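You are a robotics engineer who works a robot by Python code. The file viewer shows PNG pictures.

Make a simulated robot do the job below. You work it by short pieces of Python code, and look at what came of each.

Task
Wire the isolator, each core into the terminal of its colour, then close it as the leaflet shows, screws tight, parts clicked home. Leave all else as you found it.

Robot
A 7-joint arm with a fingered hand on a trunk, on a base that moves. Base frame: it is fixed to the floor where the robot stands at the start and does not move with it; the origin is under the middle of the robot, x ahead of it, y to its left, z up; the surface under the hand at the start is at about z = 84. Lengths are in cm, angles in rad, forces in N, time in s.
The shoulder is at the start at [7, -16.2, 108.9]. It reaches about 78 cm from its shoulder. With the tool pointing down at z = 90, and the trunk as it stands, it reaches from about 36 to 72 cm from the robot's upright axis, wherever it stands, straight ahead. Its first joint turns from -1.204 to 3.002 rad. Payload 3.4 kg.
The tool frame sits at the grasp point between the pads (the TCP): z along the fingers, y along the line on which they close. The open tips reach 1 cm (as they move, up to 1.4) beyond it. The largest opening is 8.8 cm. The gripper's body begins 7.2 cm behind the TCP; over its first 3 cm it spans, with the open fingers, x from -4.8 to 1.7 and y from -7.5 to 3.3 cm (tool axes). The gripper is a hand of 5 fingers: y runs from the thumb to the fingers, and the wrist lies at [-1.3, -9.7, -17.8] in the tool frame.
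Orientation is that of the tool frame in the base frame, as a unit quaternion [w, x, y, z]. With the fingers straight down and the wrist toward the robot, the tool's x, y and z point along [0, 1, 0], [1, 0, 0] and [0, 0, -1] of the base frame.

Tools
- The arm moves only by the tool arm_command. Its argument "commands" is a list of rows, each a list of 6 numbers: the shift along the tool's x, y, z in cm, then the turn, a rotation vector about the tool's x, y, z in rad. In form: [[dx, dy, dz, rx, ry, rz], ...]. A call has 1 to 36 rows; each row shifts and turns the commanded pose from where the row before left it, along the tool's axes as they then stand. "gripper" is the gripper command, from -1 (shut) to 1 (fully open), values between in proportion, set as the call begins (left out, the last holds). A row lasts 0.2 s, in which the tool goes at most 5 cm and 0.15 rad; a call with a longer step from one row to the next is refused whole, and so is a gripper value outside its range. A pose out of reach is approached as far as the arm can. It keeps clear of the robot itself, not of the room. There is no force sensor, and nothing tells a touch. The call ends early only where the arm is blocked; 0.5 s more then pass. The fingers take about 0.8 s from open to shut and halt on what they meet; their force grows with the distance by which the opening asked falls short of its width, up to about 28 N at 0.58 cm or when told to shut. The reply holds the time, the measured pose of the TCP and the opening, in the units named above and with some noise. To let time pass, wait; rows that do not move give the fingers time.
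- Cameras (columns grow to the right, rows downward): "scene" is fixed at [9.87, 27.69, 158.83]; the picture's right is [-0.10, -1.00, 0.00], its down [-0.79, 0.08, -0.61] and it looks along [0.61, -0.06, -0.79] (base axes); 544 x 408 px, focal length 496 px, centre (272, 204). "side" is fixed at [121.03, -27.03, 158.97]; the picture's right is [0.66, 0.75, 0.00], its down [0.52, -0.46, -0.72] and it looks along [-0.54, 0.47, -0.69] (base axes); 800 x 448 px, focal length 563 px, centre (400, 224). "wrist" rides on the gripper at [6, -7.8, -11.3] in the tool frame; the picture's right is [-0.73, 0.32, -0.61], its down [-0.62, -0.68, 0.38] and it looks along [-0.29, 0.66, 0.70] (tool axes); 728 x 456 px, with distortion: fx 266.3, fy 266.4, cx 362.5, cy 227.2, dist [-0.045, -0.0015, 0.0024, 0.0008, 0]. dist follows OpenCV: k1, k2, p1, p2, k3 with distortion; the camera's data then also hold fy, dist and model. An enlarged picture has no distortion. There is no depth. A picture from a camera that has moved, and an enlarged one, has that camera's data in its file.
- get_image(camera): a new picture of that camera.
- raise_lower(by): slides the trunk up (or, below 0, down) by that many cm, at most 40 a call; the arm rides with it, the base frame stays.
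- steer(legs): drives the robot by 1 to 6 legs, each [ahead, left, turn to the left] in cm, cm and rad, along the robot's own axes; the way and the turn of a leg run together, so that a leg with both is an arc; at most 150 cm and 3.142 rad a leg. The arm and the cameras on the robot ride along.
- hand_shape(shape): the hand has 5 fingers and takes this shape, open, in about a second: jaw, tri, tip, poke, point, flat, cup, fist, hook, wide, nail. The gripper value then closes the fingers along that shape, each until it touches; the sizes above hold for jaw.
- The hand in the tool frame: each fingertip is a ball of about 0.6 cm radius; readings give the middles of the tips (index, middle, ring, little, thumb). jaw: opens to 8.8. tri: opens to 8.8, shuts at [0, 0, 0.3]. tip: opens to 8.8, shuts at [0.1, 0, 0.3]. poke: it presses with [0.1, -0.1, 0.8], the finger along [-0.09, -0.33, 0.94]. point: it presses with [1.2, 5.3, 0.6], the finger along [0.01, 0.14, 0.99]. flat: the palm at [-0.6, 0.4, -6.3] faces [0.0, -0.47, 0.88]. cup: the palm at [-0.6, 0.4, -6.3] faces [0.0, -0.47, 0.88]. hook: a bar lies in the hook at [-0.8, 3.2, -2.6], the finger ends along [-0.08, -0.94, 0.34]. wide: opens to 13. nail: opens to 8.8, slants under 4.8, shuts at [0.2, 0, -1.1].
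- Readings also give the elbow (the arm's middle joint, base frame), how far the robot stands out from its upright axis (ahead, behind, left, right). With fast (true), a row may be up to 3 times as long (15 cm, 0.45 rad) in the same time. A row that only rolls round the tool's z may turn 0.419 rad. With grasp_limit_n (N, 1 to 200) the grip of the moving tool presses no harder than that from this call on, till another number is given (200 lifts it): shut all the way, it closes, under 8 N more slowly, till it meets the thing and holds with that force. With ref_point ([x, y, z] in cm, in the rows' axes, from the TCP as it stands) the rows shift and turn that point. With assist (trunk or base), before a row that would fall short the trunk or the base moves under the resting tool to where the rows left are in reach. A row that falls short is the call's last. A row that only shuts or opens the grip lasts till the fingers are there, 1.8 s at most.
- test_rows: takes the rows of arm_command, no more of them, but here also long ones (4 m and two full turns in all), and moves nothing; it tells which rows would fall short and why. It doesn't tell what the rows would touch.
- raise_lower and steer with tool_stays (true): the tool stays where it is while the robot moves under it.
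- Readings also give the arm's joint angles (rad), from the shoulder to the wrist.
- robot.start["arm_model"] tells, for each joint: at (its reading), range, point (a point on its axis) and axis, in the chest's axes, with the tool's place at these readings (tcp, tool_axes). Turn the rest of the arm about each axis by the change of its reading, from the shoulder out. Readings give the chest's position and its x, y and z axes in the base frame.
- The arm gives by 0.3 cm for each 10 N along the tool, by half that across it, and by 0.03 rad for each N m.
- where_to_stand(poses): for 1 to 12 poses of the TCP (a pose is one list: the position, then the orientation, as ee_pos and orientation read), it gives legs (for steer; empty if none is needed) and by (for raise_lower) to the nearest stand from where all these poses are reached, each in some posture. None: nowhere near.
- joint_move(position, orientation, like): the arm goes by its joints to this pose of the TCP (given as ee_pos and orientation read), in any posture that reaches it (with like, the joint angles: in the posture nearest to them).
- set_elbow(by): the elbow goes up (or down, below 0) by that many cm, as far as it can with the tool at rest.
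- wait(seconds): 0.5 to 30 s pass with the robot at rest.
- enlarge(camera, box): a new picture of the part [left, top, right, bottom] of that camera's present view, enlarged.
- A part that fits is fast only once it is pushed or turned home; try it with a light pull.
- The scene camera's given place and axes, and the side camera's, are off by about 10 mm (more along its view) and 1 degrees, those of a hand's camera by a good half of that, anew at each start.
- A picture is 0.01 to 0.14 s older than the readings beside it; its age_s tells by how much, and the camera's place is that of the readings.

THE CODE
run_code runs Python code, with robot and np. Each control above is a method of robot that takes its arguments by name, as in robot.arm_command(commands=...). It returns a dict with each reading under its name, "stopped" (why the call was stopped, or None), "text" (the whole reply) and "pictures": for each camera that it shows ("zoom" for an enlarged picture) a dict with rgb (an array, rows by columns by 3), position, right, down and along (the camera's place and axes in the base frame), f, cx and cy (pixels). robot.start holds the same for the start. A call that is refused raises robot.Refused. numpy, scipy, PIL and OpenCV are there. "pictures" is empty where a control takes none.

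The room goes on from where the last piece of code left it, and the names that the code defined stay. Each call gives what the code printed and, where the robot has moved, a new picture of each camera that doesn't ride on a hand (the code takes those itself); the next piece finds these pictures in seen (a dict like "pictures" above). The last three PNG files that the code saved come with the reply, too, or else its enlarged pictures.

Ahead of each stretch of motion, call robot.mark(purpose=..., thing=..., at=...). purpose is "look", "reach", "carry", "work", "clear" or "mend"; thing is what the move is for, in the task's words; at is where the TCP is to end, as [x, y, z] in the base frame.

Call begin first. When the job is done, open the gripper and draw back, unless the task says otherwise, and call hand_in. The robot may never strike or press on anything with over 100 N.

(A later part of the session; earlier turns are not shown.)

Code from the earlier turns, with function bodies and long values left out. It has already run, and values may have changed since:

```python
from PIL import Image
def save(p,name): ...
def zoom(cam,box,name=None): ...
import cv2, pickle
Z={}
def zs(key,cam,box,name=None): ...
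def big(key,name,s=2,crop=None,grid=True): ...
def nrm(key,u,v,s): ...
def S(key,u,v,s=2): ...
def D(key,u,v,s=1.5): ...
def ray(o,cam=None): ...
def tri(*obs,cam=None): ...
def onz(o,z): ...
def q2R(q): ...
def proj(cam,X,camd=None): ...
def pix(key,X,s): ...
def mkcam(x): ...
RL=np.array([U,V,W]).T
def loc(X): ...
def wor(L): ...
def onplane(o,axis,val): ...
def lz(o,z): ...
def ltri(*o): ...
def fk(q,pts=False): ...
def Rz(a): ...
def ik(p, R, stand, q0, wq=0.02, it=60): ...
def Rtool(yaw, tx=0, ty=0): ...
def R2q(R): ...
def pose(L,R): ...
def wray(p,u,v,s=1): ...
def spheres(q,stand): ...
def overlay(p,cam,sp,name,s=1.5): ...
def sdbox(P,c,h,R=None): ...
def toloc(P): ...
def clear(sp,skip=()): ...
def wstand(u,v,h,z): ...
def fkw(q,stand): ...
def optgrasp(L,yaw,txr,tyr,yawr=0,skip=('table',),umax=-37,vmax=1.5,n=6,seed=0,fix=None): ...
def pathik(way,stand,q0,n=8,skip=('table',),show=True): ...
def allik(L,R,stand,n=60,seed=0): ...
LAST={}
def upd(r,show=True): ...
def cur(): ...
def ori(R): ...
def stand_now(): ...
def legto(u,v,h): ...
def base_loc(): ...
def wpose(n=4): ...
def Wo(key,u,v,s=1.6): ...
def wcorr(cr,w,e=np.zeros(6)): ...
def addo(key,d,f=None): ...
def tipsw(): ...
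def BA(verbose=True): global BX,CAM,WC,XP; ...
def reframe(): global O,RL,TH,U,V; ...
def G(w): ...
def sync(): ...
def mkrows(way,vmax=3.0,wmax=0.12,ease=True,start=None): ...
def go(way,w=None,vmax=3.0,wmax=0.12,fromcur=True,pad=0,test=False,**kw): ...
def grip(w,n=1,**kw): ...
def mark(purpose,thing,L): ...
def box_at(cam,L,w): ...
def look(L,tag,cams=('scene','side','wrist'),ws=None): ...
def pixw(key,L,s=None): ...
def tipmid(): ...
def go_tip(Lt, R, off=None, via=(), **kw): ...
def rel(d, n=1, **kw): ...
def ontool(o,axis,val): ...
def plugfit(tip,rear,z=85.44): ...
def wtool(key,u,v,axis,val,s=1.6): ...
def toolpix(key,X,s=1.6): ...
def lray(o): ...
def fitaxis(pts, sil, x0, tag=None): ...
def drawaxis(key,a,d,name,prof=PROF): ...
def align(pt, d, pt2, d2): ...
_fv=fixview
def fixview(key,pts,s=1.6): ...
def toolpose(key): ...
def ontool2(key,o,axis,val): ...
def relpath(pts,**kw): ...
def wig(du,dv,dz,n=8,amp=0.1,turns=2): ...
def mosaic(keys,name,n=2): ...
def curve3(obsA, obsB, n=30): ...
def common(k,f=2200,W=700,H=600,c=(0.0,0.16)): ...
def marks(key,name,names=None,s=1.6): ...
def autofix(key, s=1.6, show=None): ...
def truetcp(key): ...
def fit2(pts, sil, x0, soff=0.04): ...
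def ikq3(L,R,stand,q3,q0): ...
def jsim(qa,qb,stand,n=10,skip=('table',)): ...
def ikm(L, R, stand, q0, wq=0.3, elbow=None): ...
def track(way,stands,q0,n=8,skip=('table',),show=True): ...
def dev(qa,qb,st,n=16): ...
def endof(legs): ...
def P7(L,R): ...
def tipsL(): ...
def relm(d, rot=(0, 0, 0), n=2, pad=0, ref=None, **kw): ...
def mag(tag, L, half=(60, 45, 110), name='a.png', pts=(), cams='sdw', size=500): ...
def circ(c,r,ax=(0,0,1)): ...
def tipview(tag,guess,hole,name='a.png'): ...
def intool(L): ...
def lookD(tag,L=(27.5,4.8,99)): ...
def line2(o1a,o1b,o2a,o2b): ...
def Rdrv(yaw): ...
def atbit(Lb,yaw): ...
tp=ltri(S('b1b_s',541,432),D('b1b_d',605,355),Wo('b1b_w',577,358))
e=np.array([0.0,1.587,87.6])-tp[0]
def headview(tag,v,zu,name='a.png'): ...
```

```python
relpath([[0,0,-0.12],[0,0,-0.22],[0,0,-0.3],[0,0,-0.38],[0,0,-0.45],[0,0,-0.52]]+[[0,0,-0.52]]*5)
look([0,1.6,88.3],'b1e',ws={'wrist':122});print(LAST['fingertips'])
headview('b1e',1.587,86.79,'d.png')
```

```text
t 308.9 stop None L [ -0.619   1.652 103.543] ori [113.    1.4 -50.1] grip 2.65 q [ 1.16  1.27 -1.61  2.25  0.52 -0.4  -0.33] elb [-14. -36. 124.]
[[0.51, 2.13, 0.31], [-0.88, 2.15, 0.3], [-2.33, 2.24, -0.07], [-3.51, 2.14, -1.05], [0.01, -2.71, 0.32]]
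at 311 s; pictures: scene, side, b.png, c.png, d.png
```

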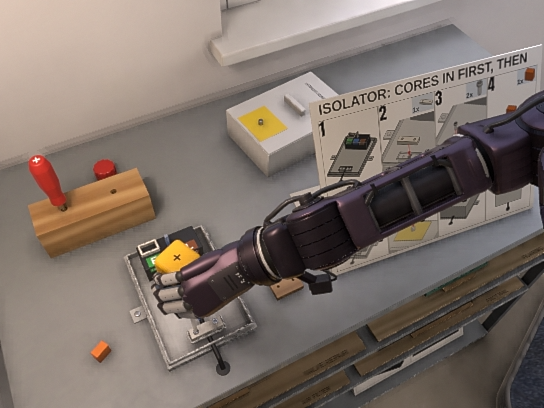

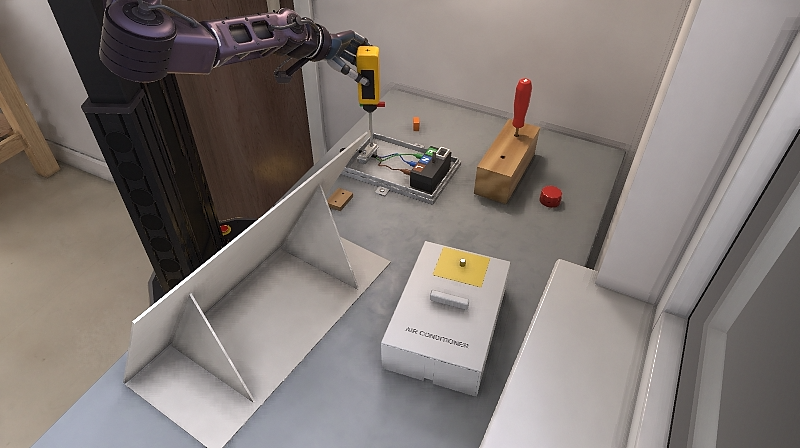

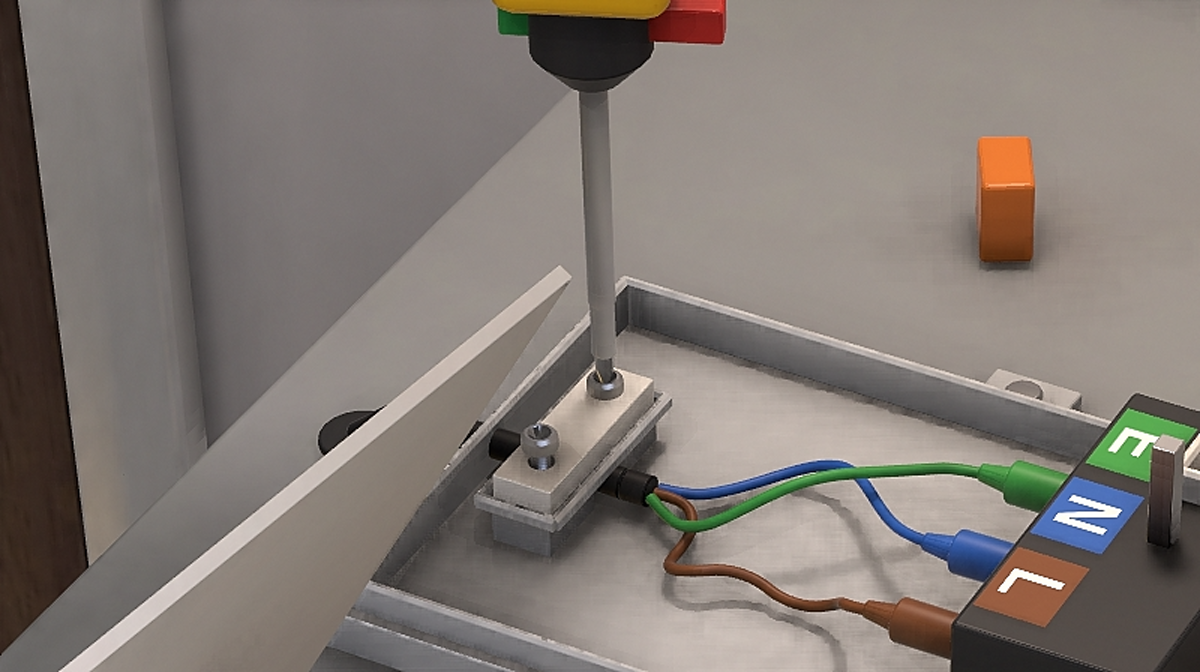

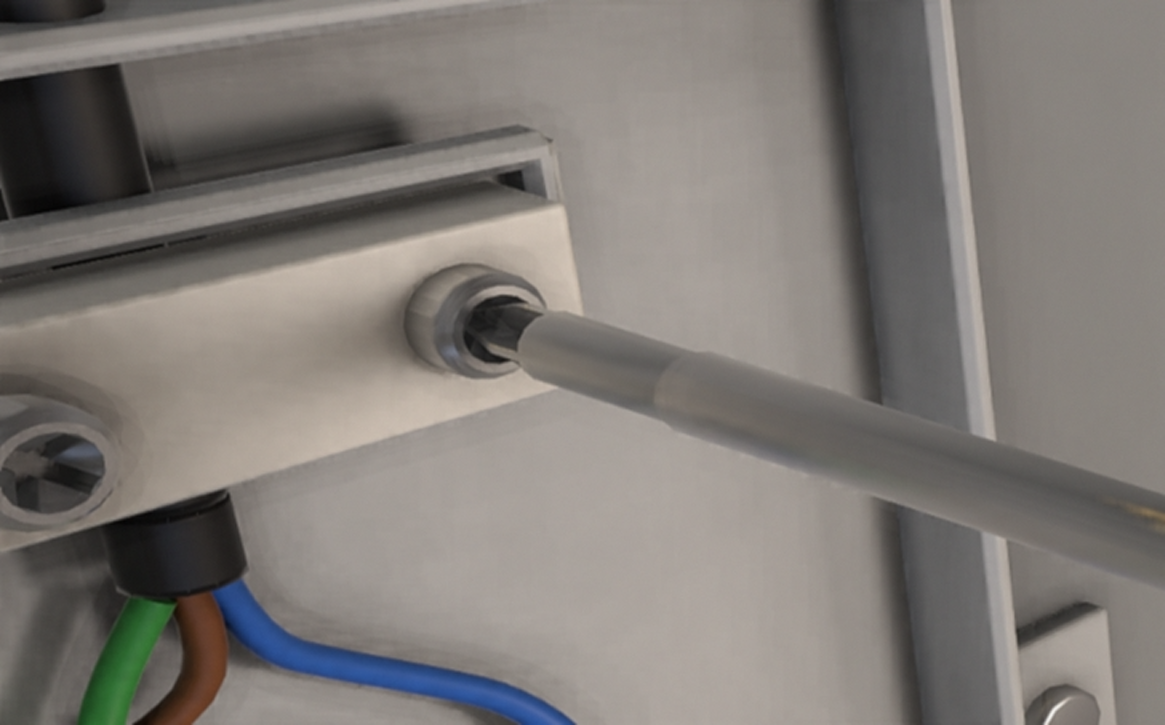

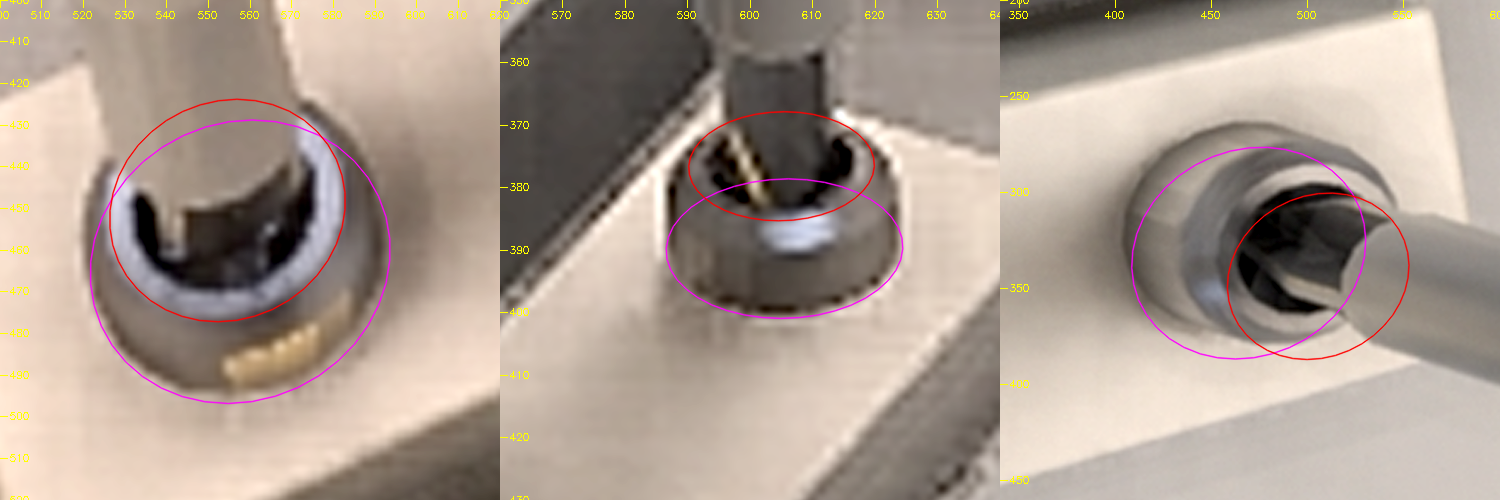

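```python
bx=box_at('wrist',[0,1.6,87.3],122)
def wcrop(k,L,h=90,size=380):
    u,v=pixw(k,L);im=np.asarray(Z[k]['rgb']).astype(np.uint8);m=size/(2*h);s=1.6
    M=np.array([[s*m,0,(s/2-(u-h))*m],[0,s*m,(s/2-(v-h))*m]]);o=cv2.warpAffine(im,M,(size,size),flags=cv2.INTER_CUBIC).astype(float)
    return (np.clip(o/o.max(),0,1)**0.6*255).astype(np.uint8)
zs('t1','wrist',bx)
relpath([[0,0,-0.12],[0,0,-0.22]]+[[0,0,-0.22]]*4)
zs('t2','wrist',bx);zs('t3','wrist',bx)
Image.fromarray(np.hstack([wcrop(k,[0,1.587,87.2]) for k in ('b1e_w','t1','t2','t3')])).save('a.png')
print(LAST['fingertips'])
```

```text
t 312.9 stop None L [ -0.792   1.625 103.313] ori [113.3   2.  -50.3] grip 2.65 q [ 1.16  1.27 -1.61  2.24  0.52 -0.4  -0.34] elb [-14. -36. 124.]
[[0.33, 2.02, 0.31], [-1.0, 2.11, 0.3], [-2.27, 2.11, 0.09], [-3.64, 1.99, -1.01], [-0.06, -2.82, 0.28]]
at 313 s; pictures: scene, side, a.png
```

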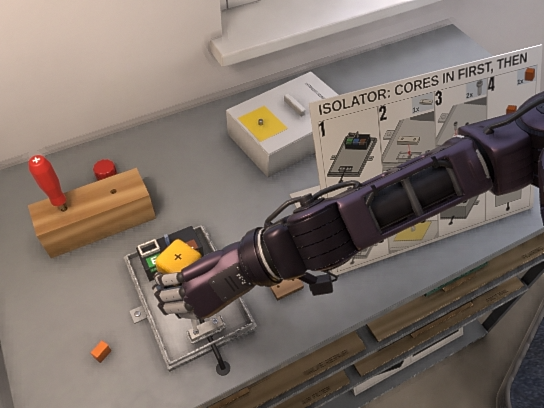

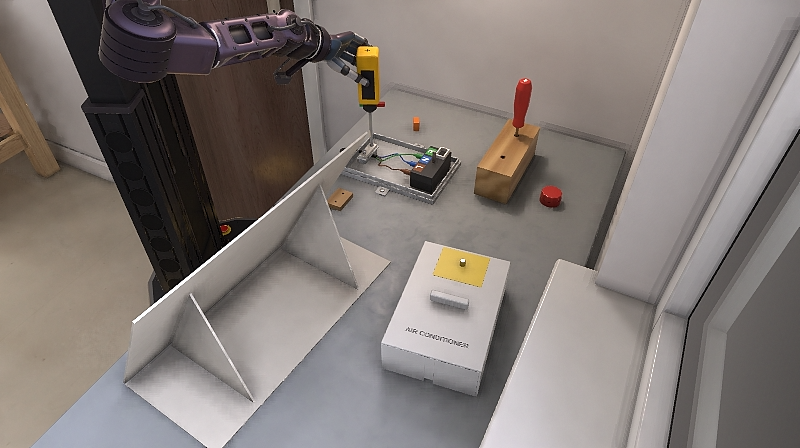

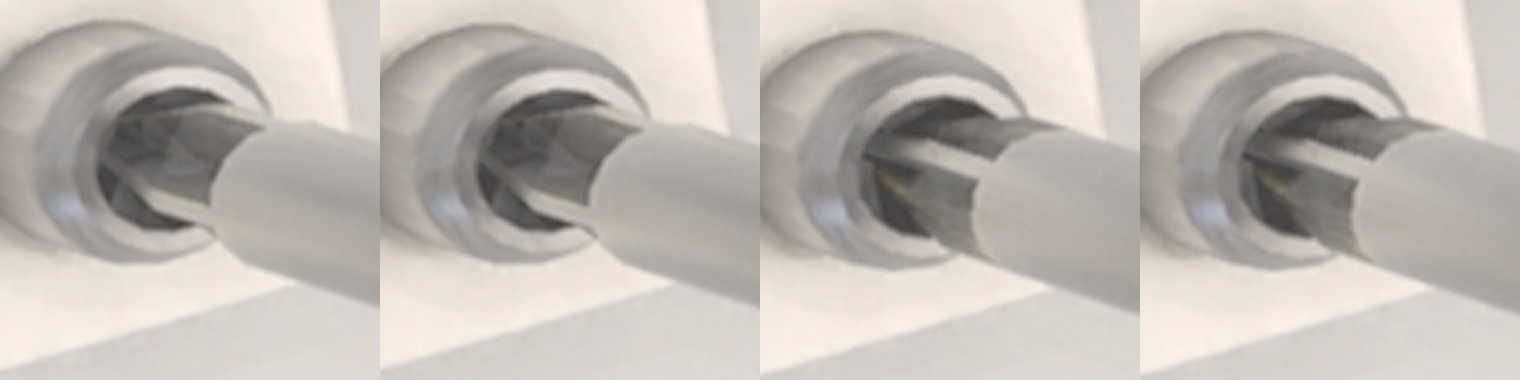

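```python
relpath([[0,0,-0.12],[0,0,-0.24]]+[[0,0,-0.24]]*5)
zs('t4','wrist',bx);zs('t5','wrist',bx)
Image.fromarray(np.hstack([wcrop(k,[0,1.587,87.2]) for k in ('t1','t3','t4','t5')])).save('a.png')
print(LAST['fingertips'])
zs('dd','side',box_at('side',[0,1.6,97],260));big('dd','b.png',s=1.5)
```

```text
t 315.0 stop None L [ -0.813   1.601 103.183] ori [113.4   2.1 -50.6] grip 2.66 q [ 1.15  1.27 -1.61  2.24  0.51 -0.4  -0.34] elb [-14. -36. 124.]
[[0.33, 2.02, 0.31], [-1.0, 2.11, 0.3], [-2.27, 2.11, 0.09], [-3.61, 2.06, -0.98], [-0.06, -2.82, 0.28]]
at 317 s; pictures: scene, side, a.png, b.png
```

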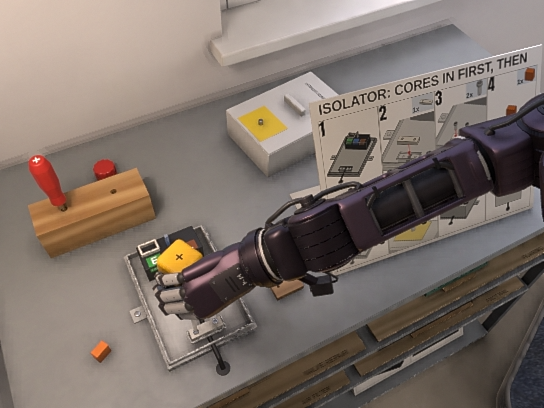

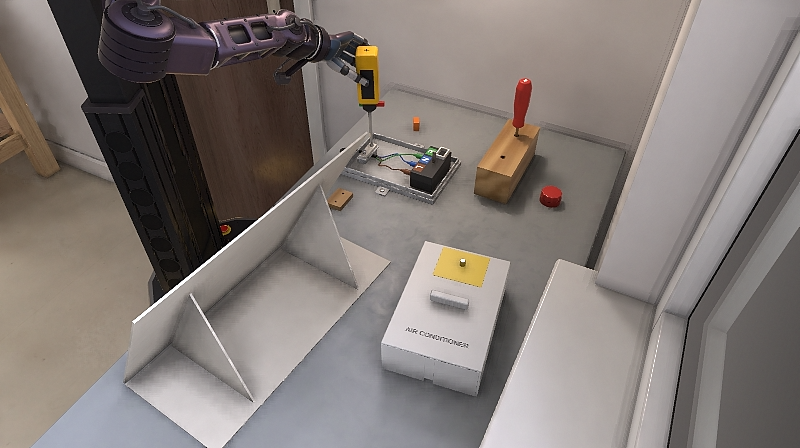

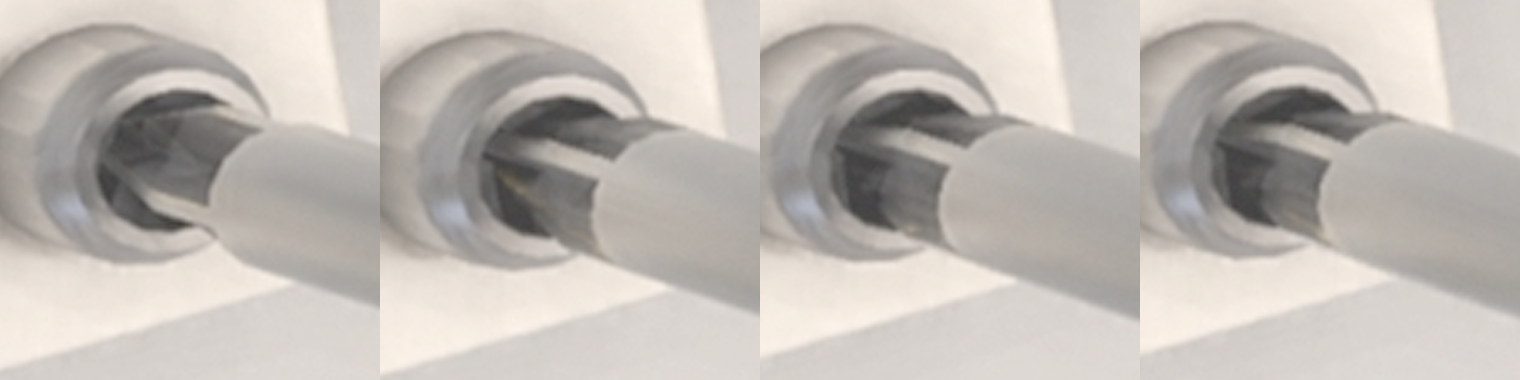

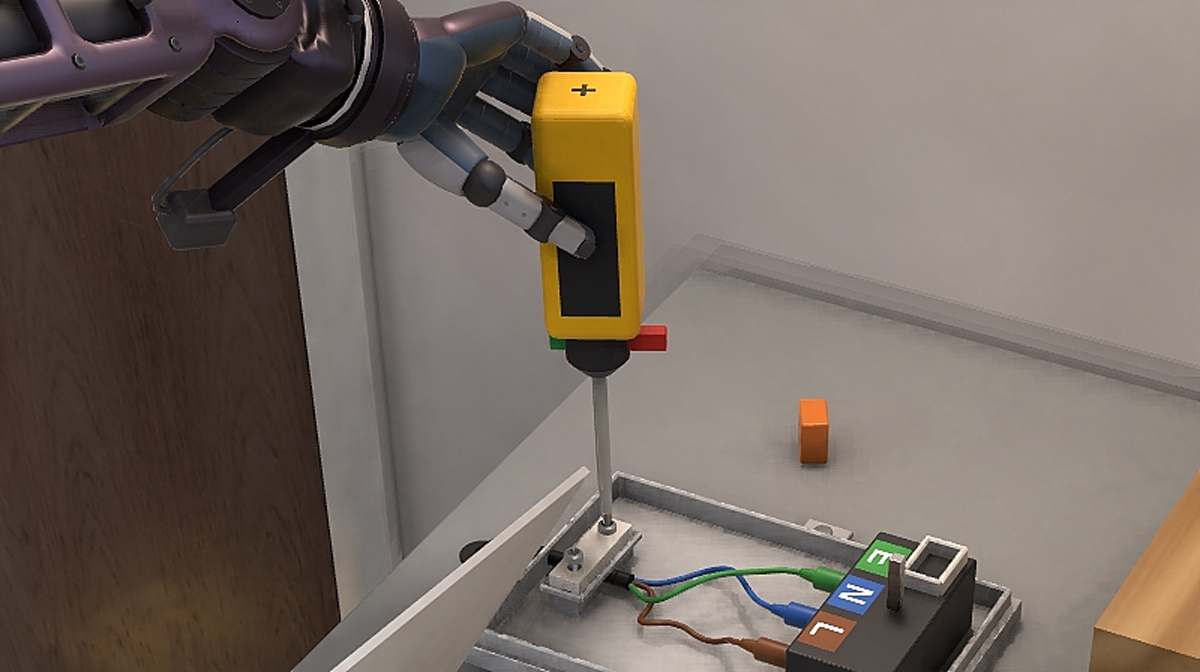

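```python
mark('carry','power driver',loc(cur()[0])+[0,-3.19,1.4])
relpath([[0,0,0.6],[0,0,1.4],[0.03,-0.4,2.1],[0.08,-1.5,2.3],[0.12,-2.6,2.2],[0.15,-3.15,2.0],[0.15,-3.15,2.0]])
look([0,-1.6,88.3],'b2a',ws={'wrist':122})
```

```text
t 318.8 stop None L [ -0.317  -1.55  104.843] ori [113.    1.9 -49.9] grip 2.51 q [ 1.25  1.39 -1.68  2.27  0.71 -0.34 -0.52] elb [-16. -39. 126.]
at 319 s; pictures: scene, side, a.png, b.png, c.png
```

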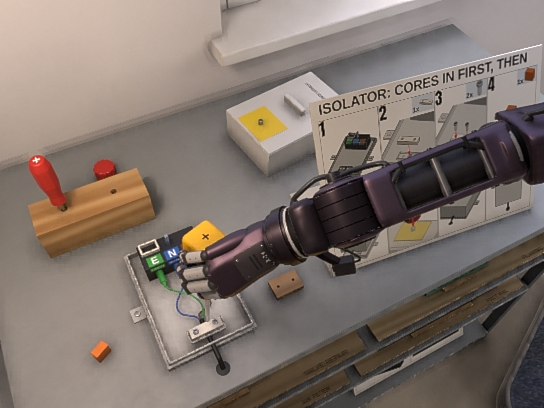

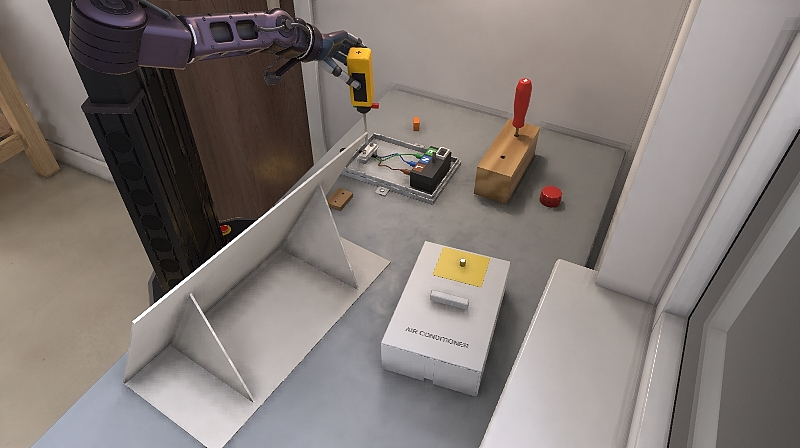

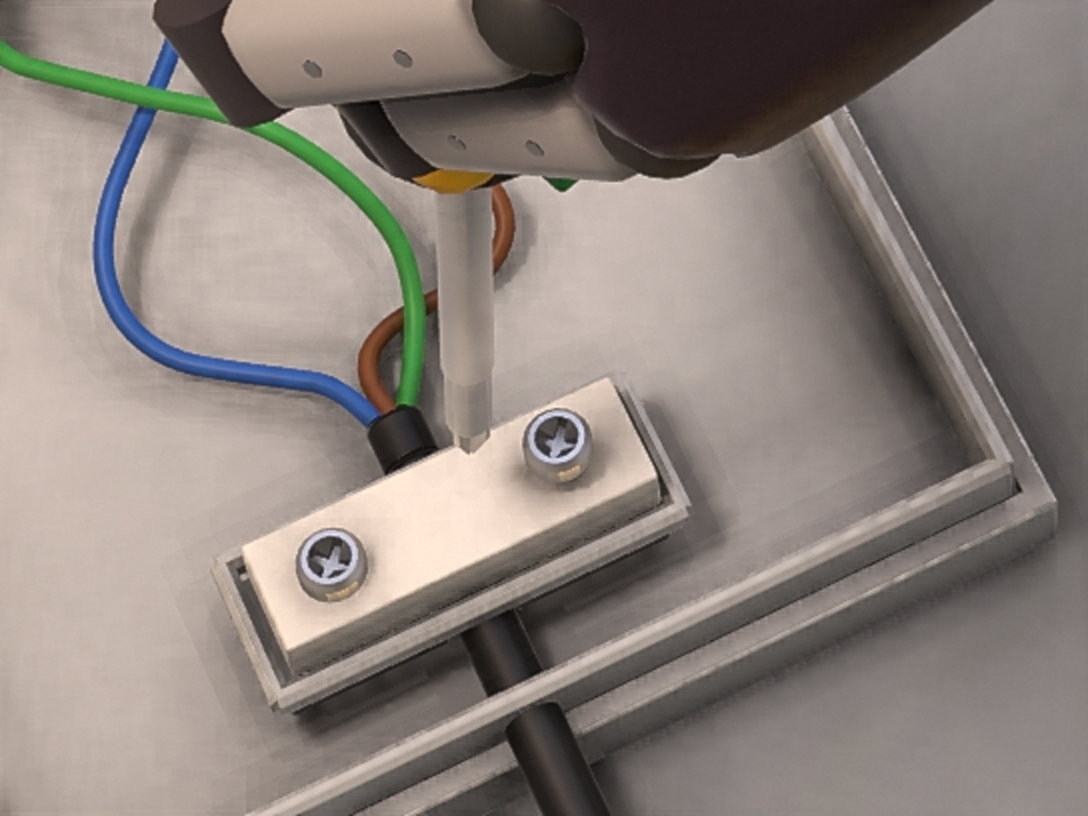

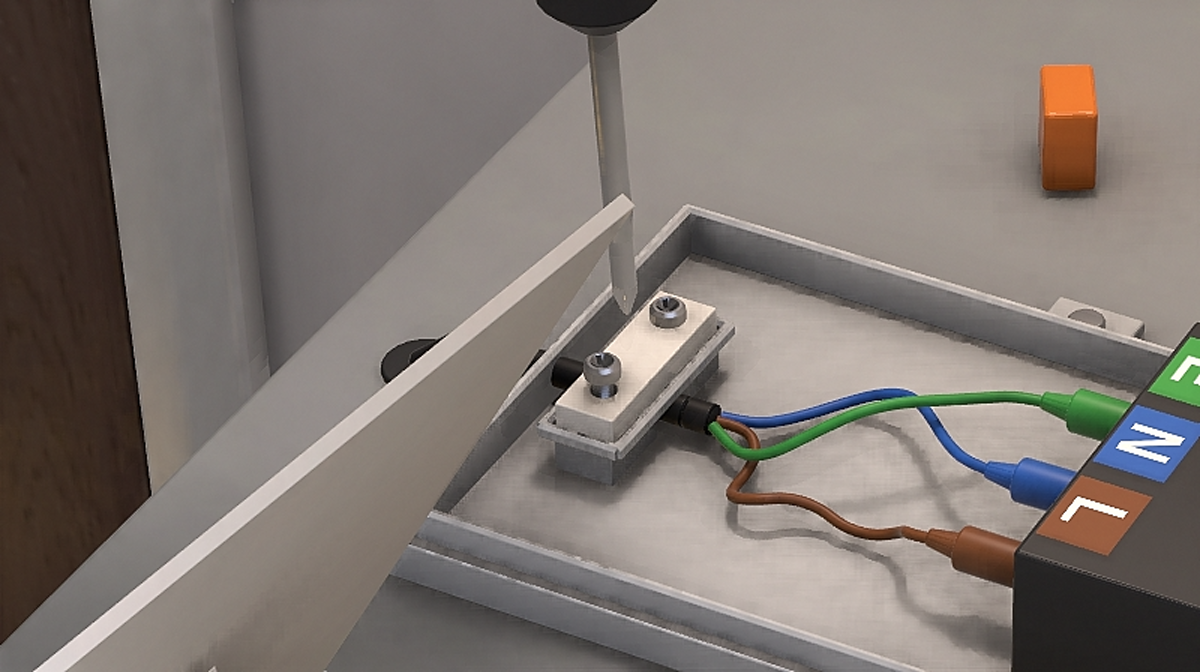

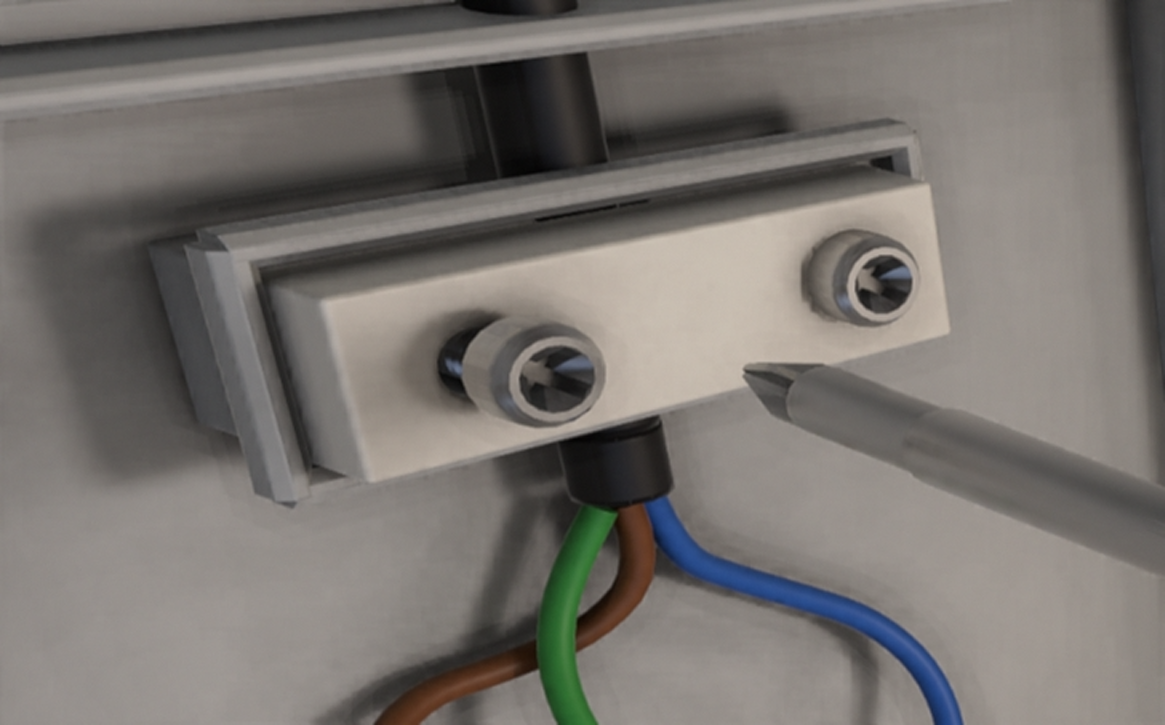

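```python
XP['sL']=wor([0.005,1.587,87.18]);XP['sR']=wor([0.0,-1.605,87.59])
print(ltri(S('b2a_s',330,559),D('b2a_d',667,306)),ltri(S('b2a_s',557,438),D('b2a_d',601,361)))
_fv('b2a_w',{'sL':(883,284),'sR':(556,379)},1.6)
tp=ltri(S('b2a_s',470,449),D('b2a_d',627,314),Wo('b2a_w',749,374));print(tp)
ax=line2(S('b2a_s',465,195),S('b2a_s',467,380),D('b2a_d',603,38),D('b2a_d',624,285));ax2=line2(Wo('b2a_w',1160,527),Wo('b2a_w',820,401),S('b2a_s',465,195),S('b2a_s',467,380));print(ax,ax2)
p,R=toolpose('b2a_w');offD=R.T@(wor(tp[0])-p);axD=R.T@RL@ax;print(offD,axD,LAST['fingertips'])
```

```text
(array([-0.01 ,  1.59 , 87.141]), np.float64(0.006)) (array([-0.018, -1.609, 87.583]), np.float64(0.009))
view fix [-0.068  0.023 -0.014] res [-0.  -0.3  0.1 -0.3]
(array([ 0.081, -0.489, 88.243]), np.float64(0.023))
[-0.016  0.09  -0.996] [ 0.011  0.079 -0.997]
[12.26   1.344 11.079] [0.747 0.122 0.653] [[0.37, 2.12, 0.29], [-0.94, 2.01, 0.26], [-2.3, 1.88, -0.04], [-3.54, 1.61, -1.06], [0.27, -2.81, 0.34]]
at 319 s; pictures: none, as the robot has not moved
```

```python
relm([-0.08,-1.115,-0.38],rot=(-4.8,0,0),ref=tp[0],n=3,pad=2)
look([0,-1.6,88.3],'b2b',ws={'wrist':122});print(LAST['fingertips'])
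```

```text
t 320.0 stop None L [ -0.507  -1.3   104.463] ori [113.1   6.1 -48. ] grip 2.72 q [ 1.29  1.35 -1.69  2.28  0.76 -0.45 -0.55] elb [-15. -38. 126.]
[[0.37, 2.12, 0.29], [-0.94, 2.01, 0.26], [-2.35, 1.99, -0.04], [-3.61, 1.78, -1.01], [0.16, -2.74, 0.25]]
at 320 s; pictures: scene, side, a.png, b.png, c.png
```

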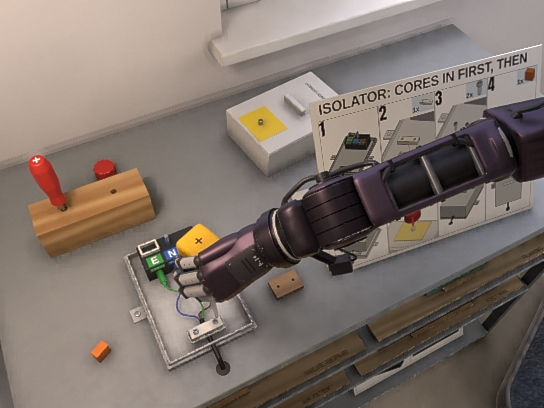

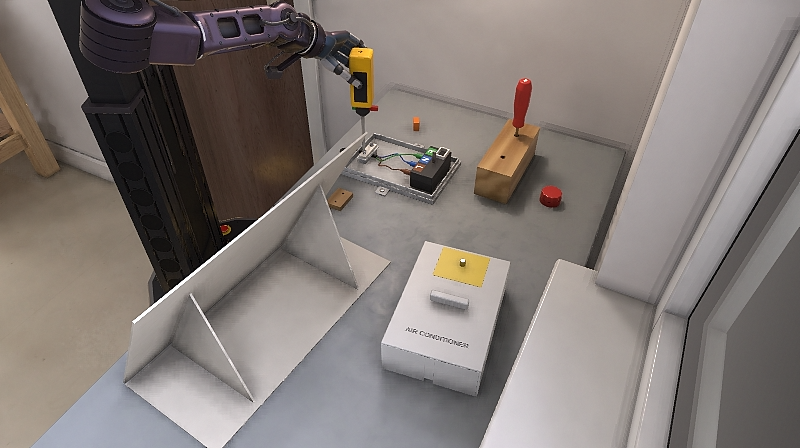

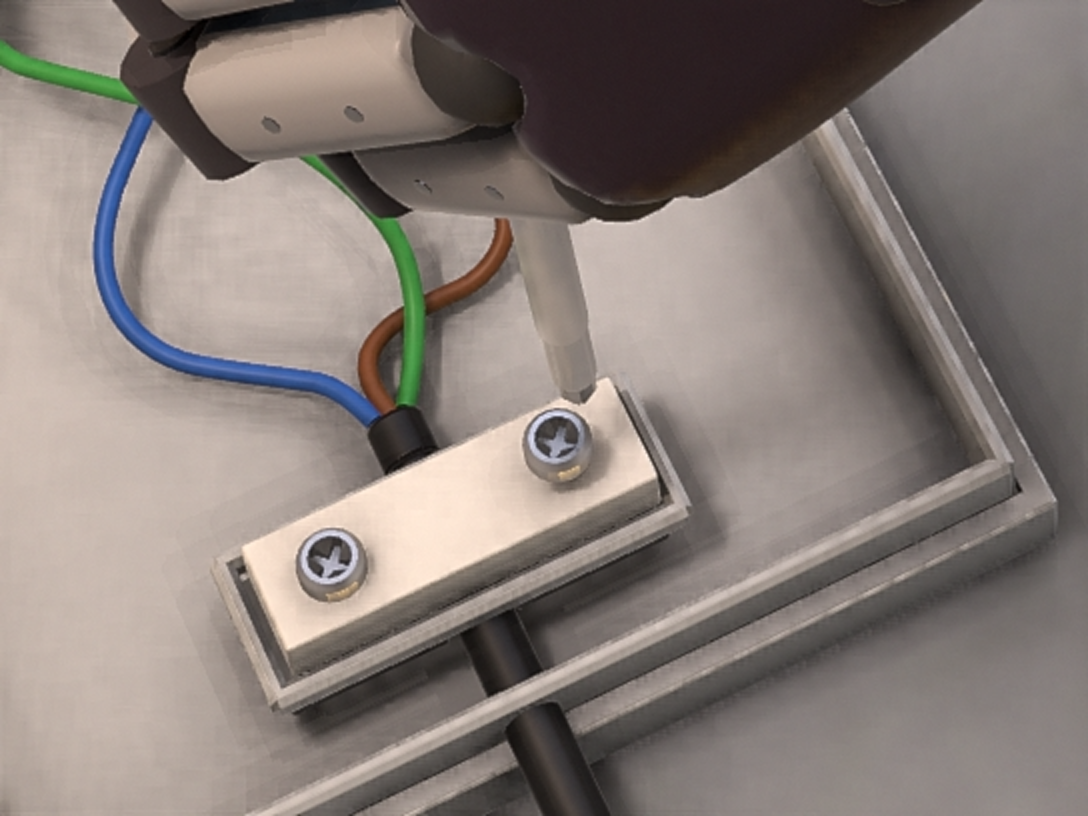

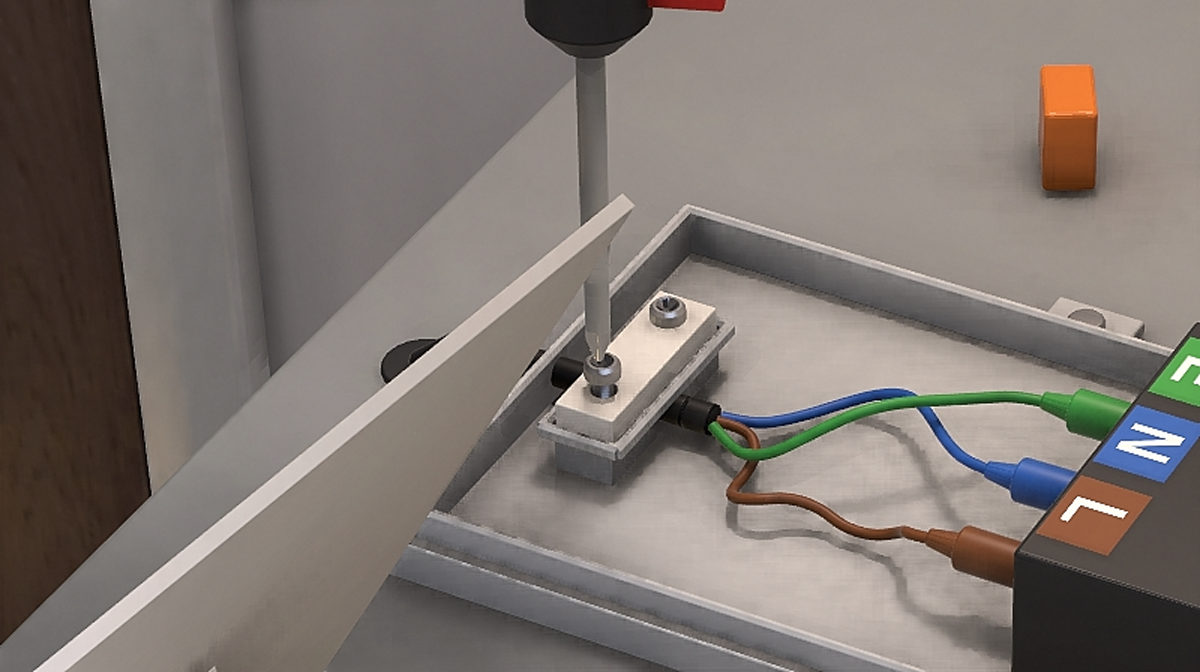

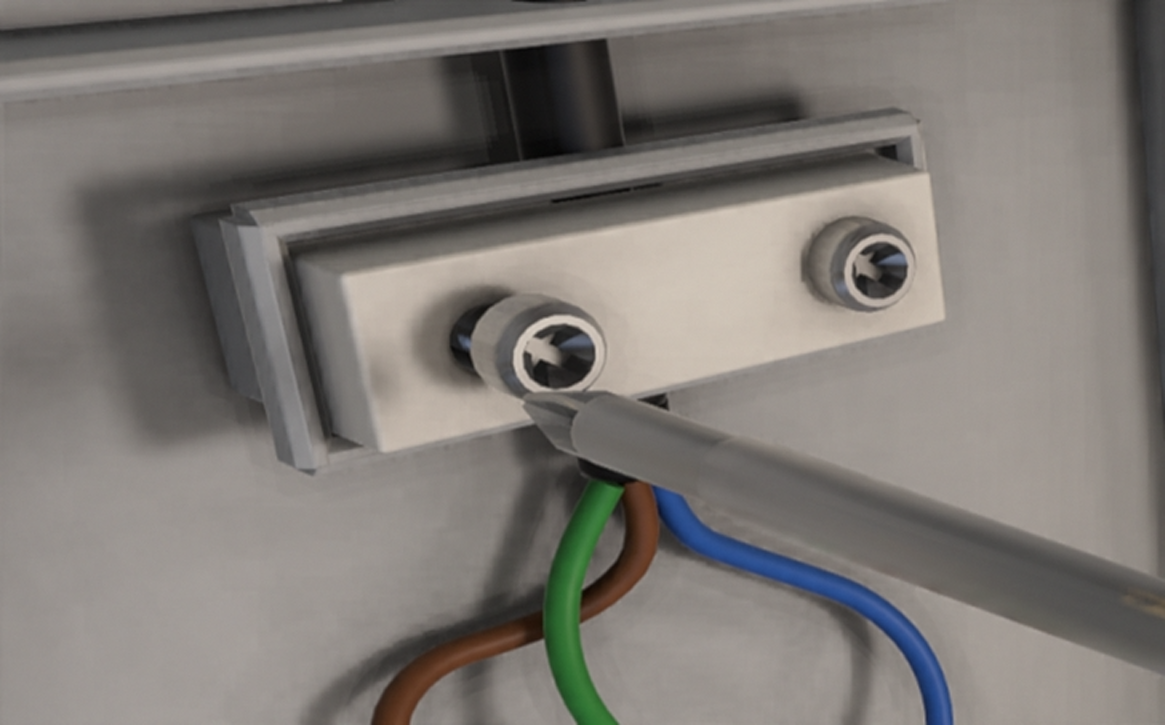

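```python
_fv('b2b_w',{'sL':(879,266),'sR':(556,355)},1.6)
tp=ltri(S('b2b_s',581,398),D('b2b_d',599,360),Wo('b2b_w',530,402));print(tp)
ax=line2(S('b2b_s',543,225),S('b2b_s',568,340),D('b2b_d',591,60),D('b2b_d',598,330));print(ax)
p,R=toolpose('b2b_w');print(R.T@(wor(tp[0])-p),R.T@RL@ax)
e=np.array([-0.01,-1.605,87.8])-tp[0];print(e)
relm(e,n=2,pad=2)
look([0,-1.6,88.3],'b2c',ws={'wrist':122});print(LAST['fingertips'])
```

```text
view fix [ 0.029 -0.006 -0.004] res [-0.7  0.6  0.5 -0.4]
(array([ 0.194, -2.066, 87.964]), np.float64(0.019))
[-0.007 -0.024 -1.   ]
[12.179  0.675 11.155] [0.753 0.085 0.653]
[-0.204  0.461 -0.164]
t 321.0 stop None L [ -0.394  -0.892 104.293] ori [113.1   5.9 -48. ] grip 2.57 q [ 1.28  1.34 -1.68  2.28  0.73 -0.46 -0.52] elb [-15. -37. 125.]
[[0.36, 1.9, 0.33], [-0.81, 1.97, 0.27], [-2.31, 2.09, 0.07], [-3.64, 2.0, -1.13], [-0.15, -2.8, 0.28]]
at 321 s; pictures: scene, side, a.png, b.png, c.png
```

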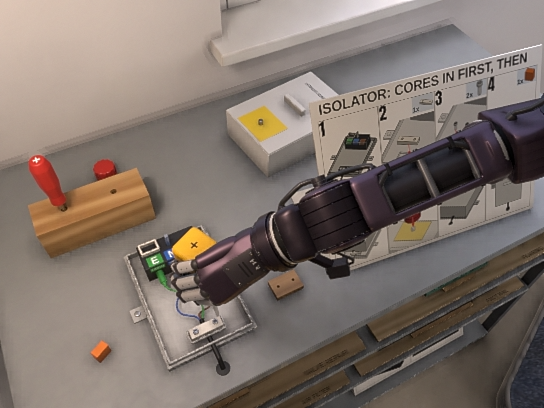

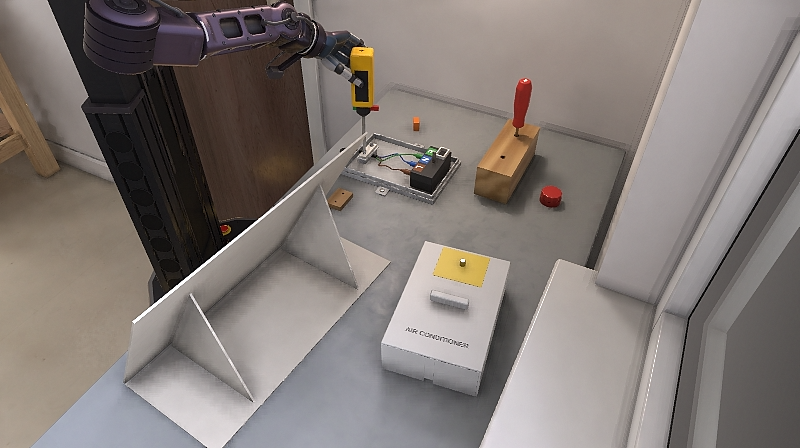

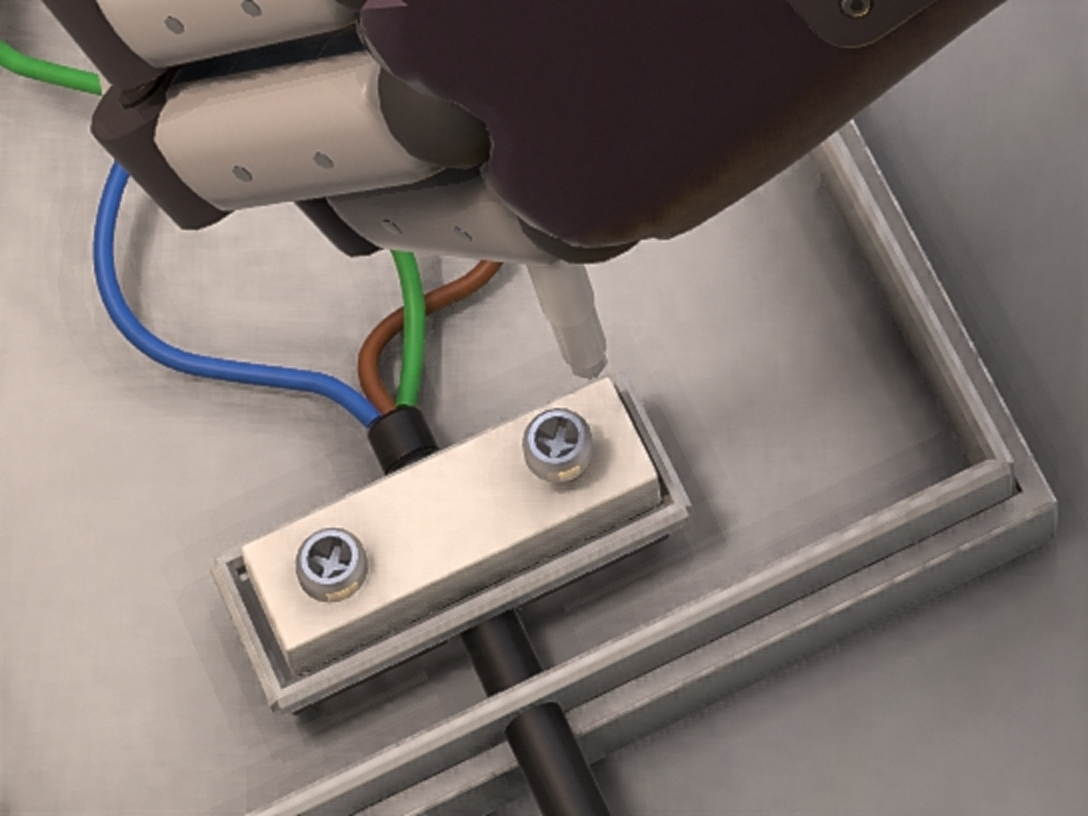

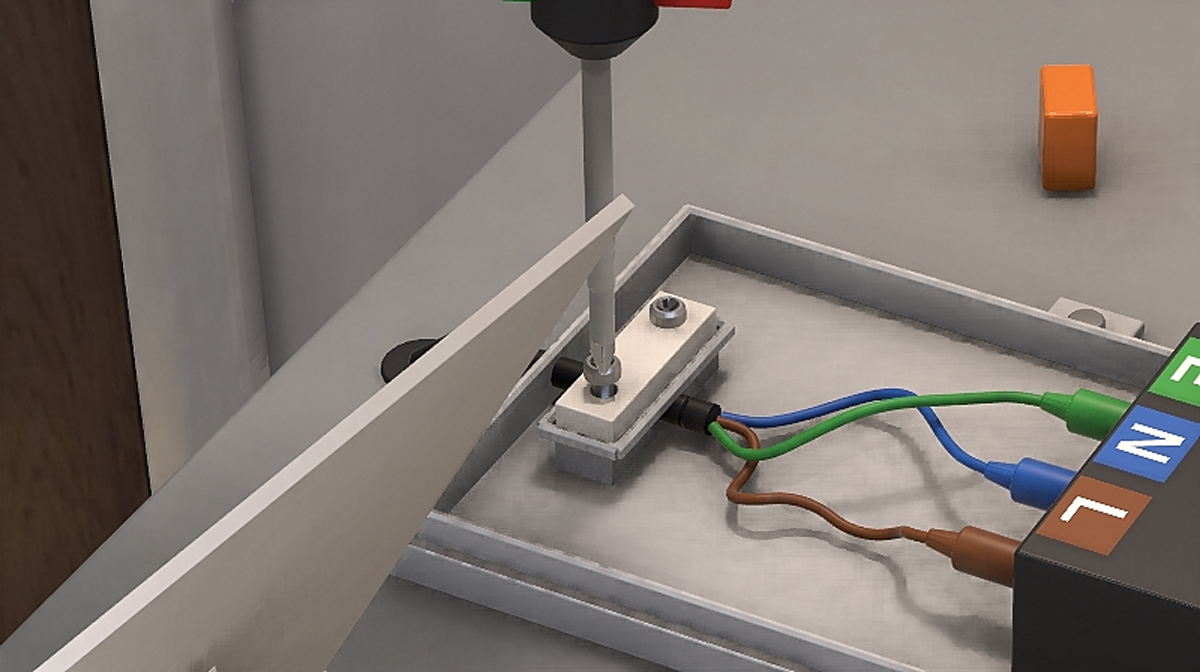

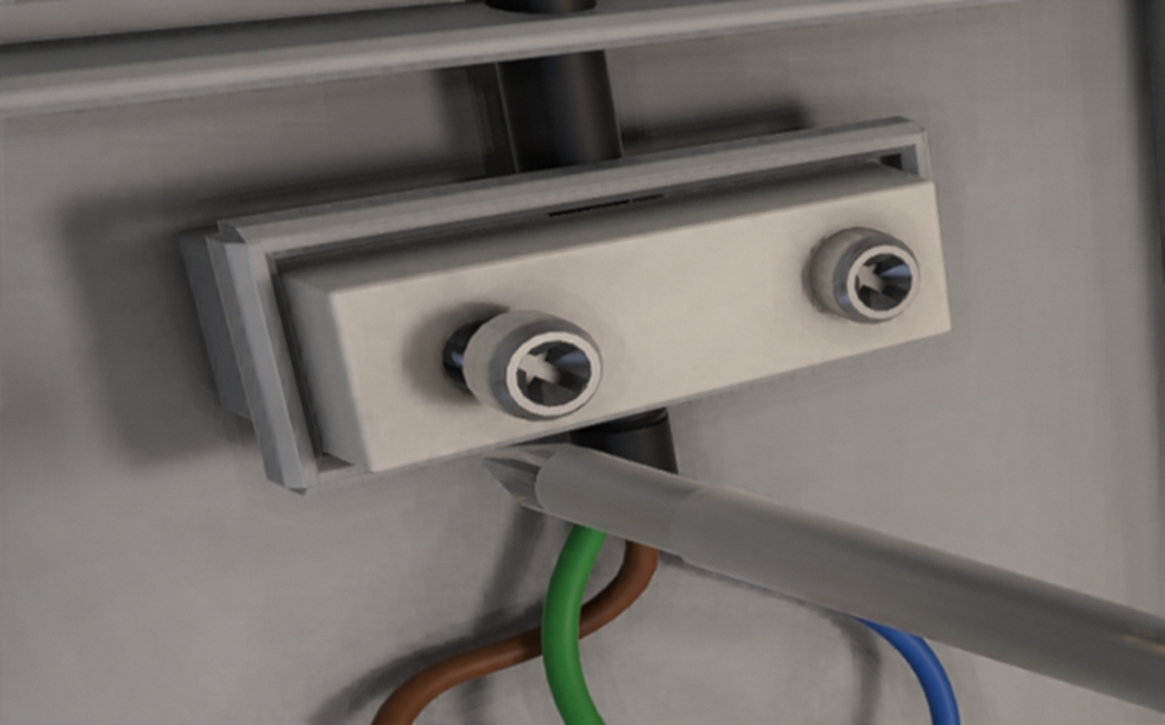

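```python
bx=box_at('wrist',[0,-1.6,88.3],122)
ims=[]
for i in range(4):
    zs('w%d'%i,'wrist',bx);ims.append(np.asarray(Z['w%d'%i]['rgb']).astype(np.uint8)[120:400,200:728])
    if i<3: r=upd(robot.wait(seconds=0.5));print(LAST['fingertips'])
Image.fromarray(np.vstack([np.hstack(ims[:2]),np.hstack(ims[2:])])).save('a.png')
zs('dd','side',box_at('side',[0,-1.6,97],260));big('dd','b.png',s=1.5)
```

```text
t 321.5 stop None L [ -0.385  -0.896 104.293] ori [113.1   6.1 -48. ] grip 2.57 q [ 1.28  1.34 -1.68  2.28  0.73 -0.46 -0.52] elb [-15. -38. 125.]
[[0.36, 1.9, 0.33], [-0.81, 1.97, 0.27], [-2.31, 2.09, 0.07], [-3.64, 2.0, -1.13], [-0.15, -2.8, 0.28]]
t 322.0 stop None L [ -0.389  -0.905 104.293] ori [113.1   6.1 -48. ] grip 2.54 q [ 1.28  1.34 -1.68  2.28  0.73 -0.46 -0.52] elb [-15. -38. 125.]
[[0.36, 1.9, 0.33], [-0.81, 1.97, 0.27], [-2.31, 2.09, 0.07], [-3.64, 2.0, -1.13], [-0.06, -2.8, 0.32]]
t 322.5 stop None L [ -0.385  -0.896 104.293] ori [113.1   6.1 -48. ] grip 2.54 q [ 1.28  1.34 -1.68  2.28  0.73 -0.46 -0.52] elb [-15. -38. 125.]
[[0.36, 1.9, 0.33], [-0.81, 1.97, 0.27], [-2.31, 2.09, 0.07], [-3.64, 2.0, -1.13], [-0.06, -2.8, 0.32]]
at 323 s; pictures: scene, side, a.png, b.png
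```

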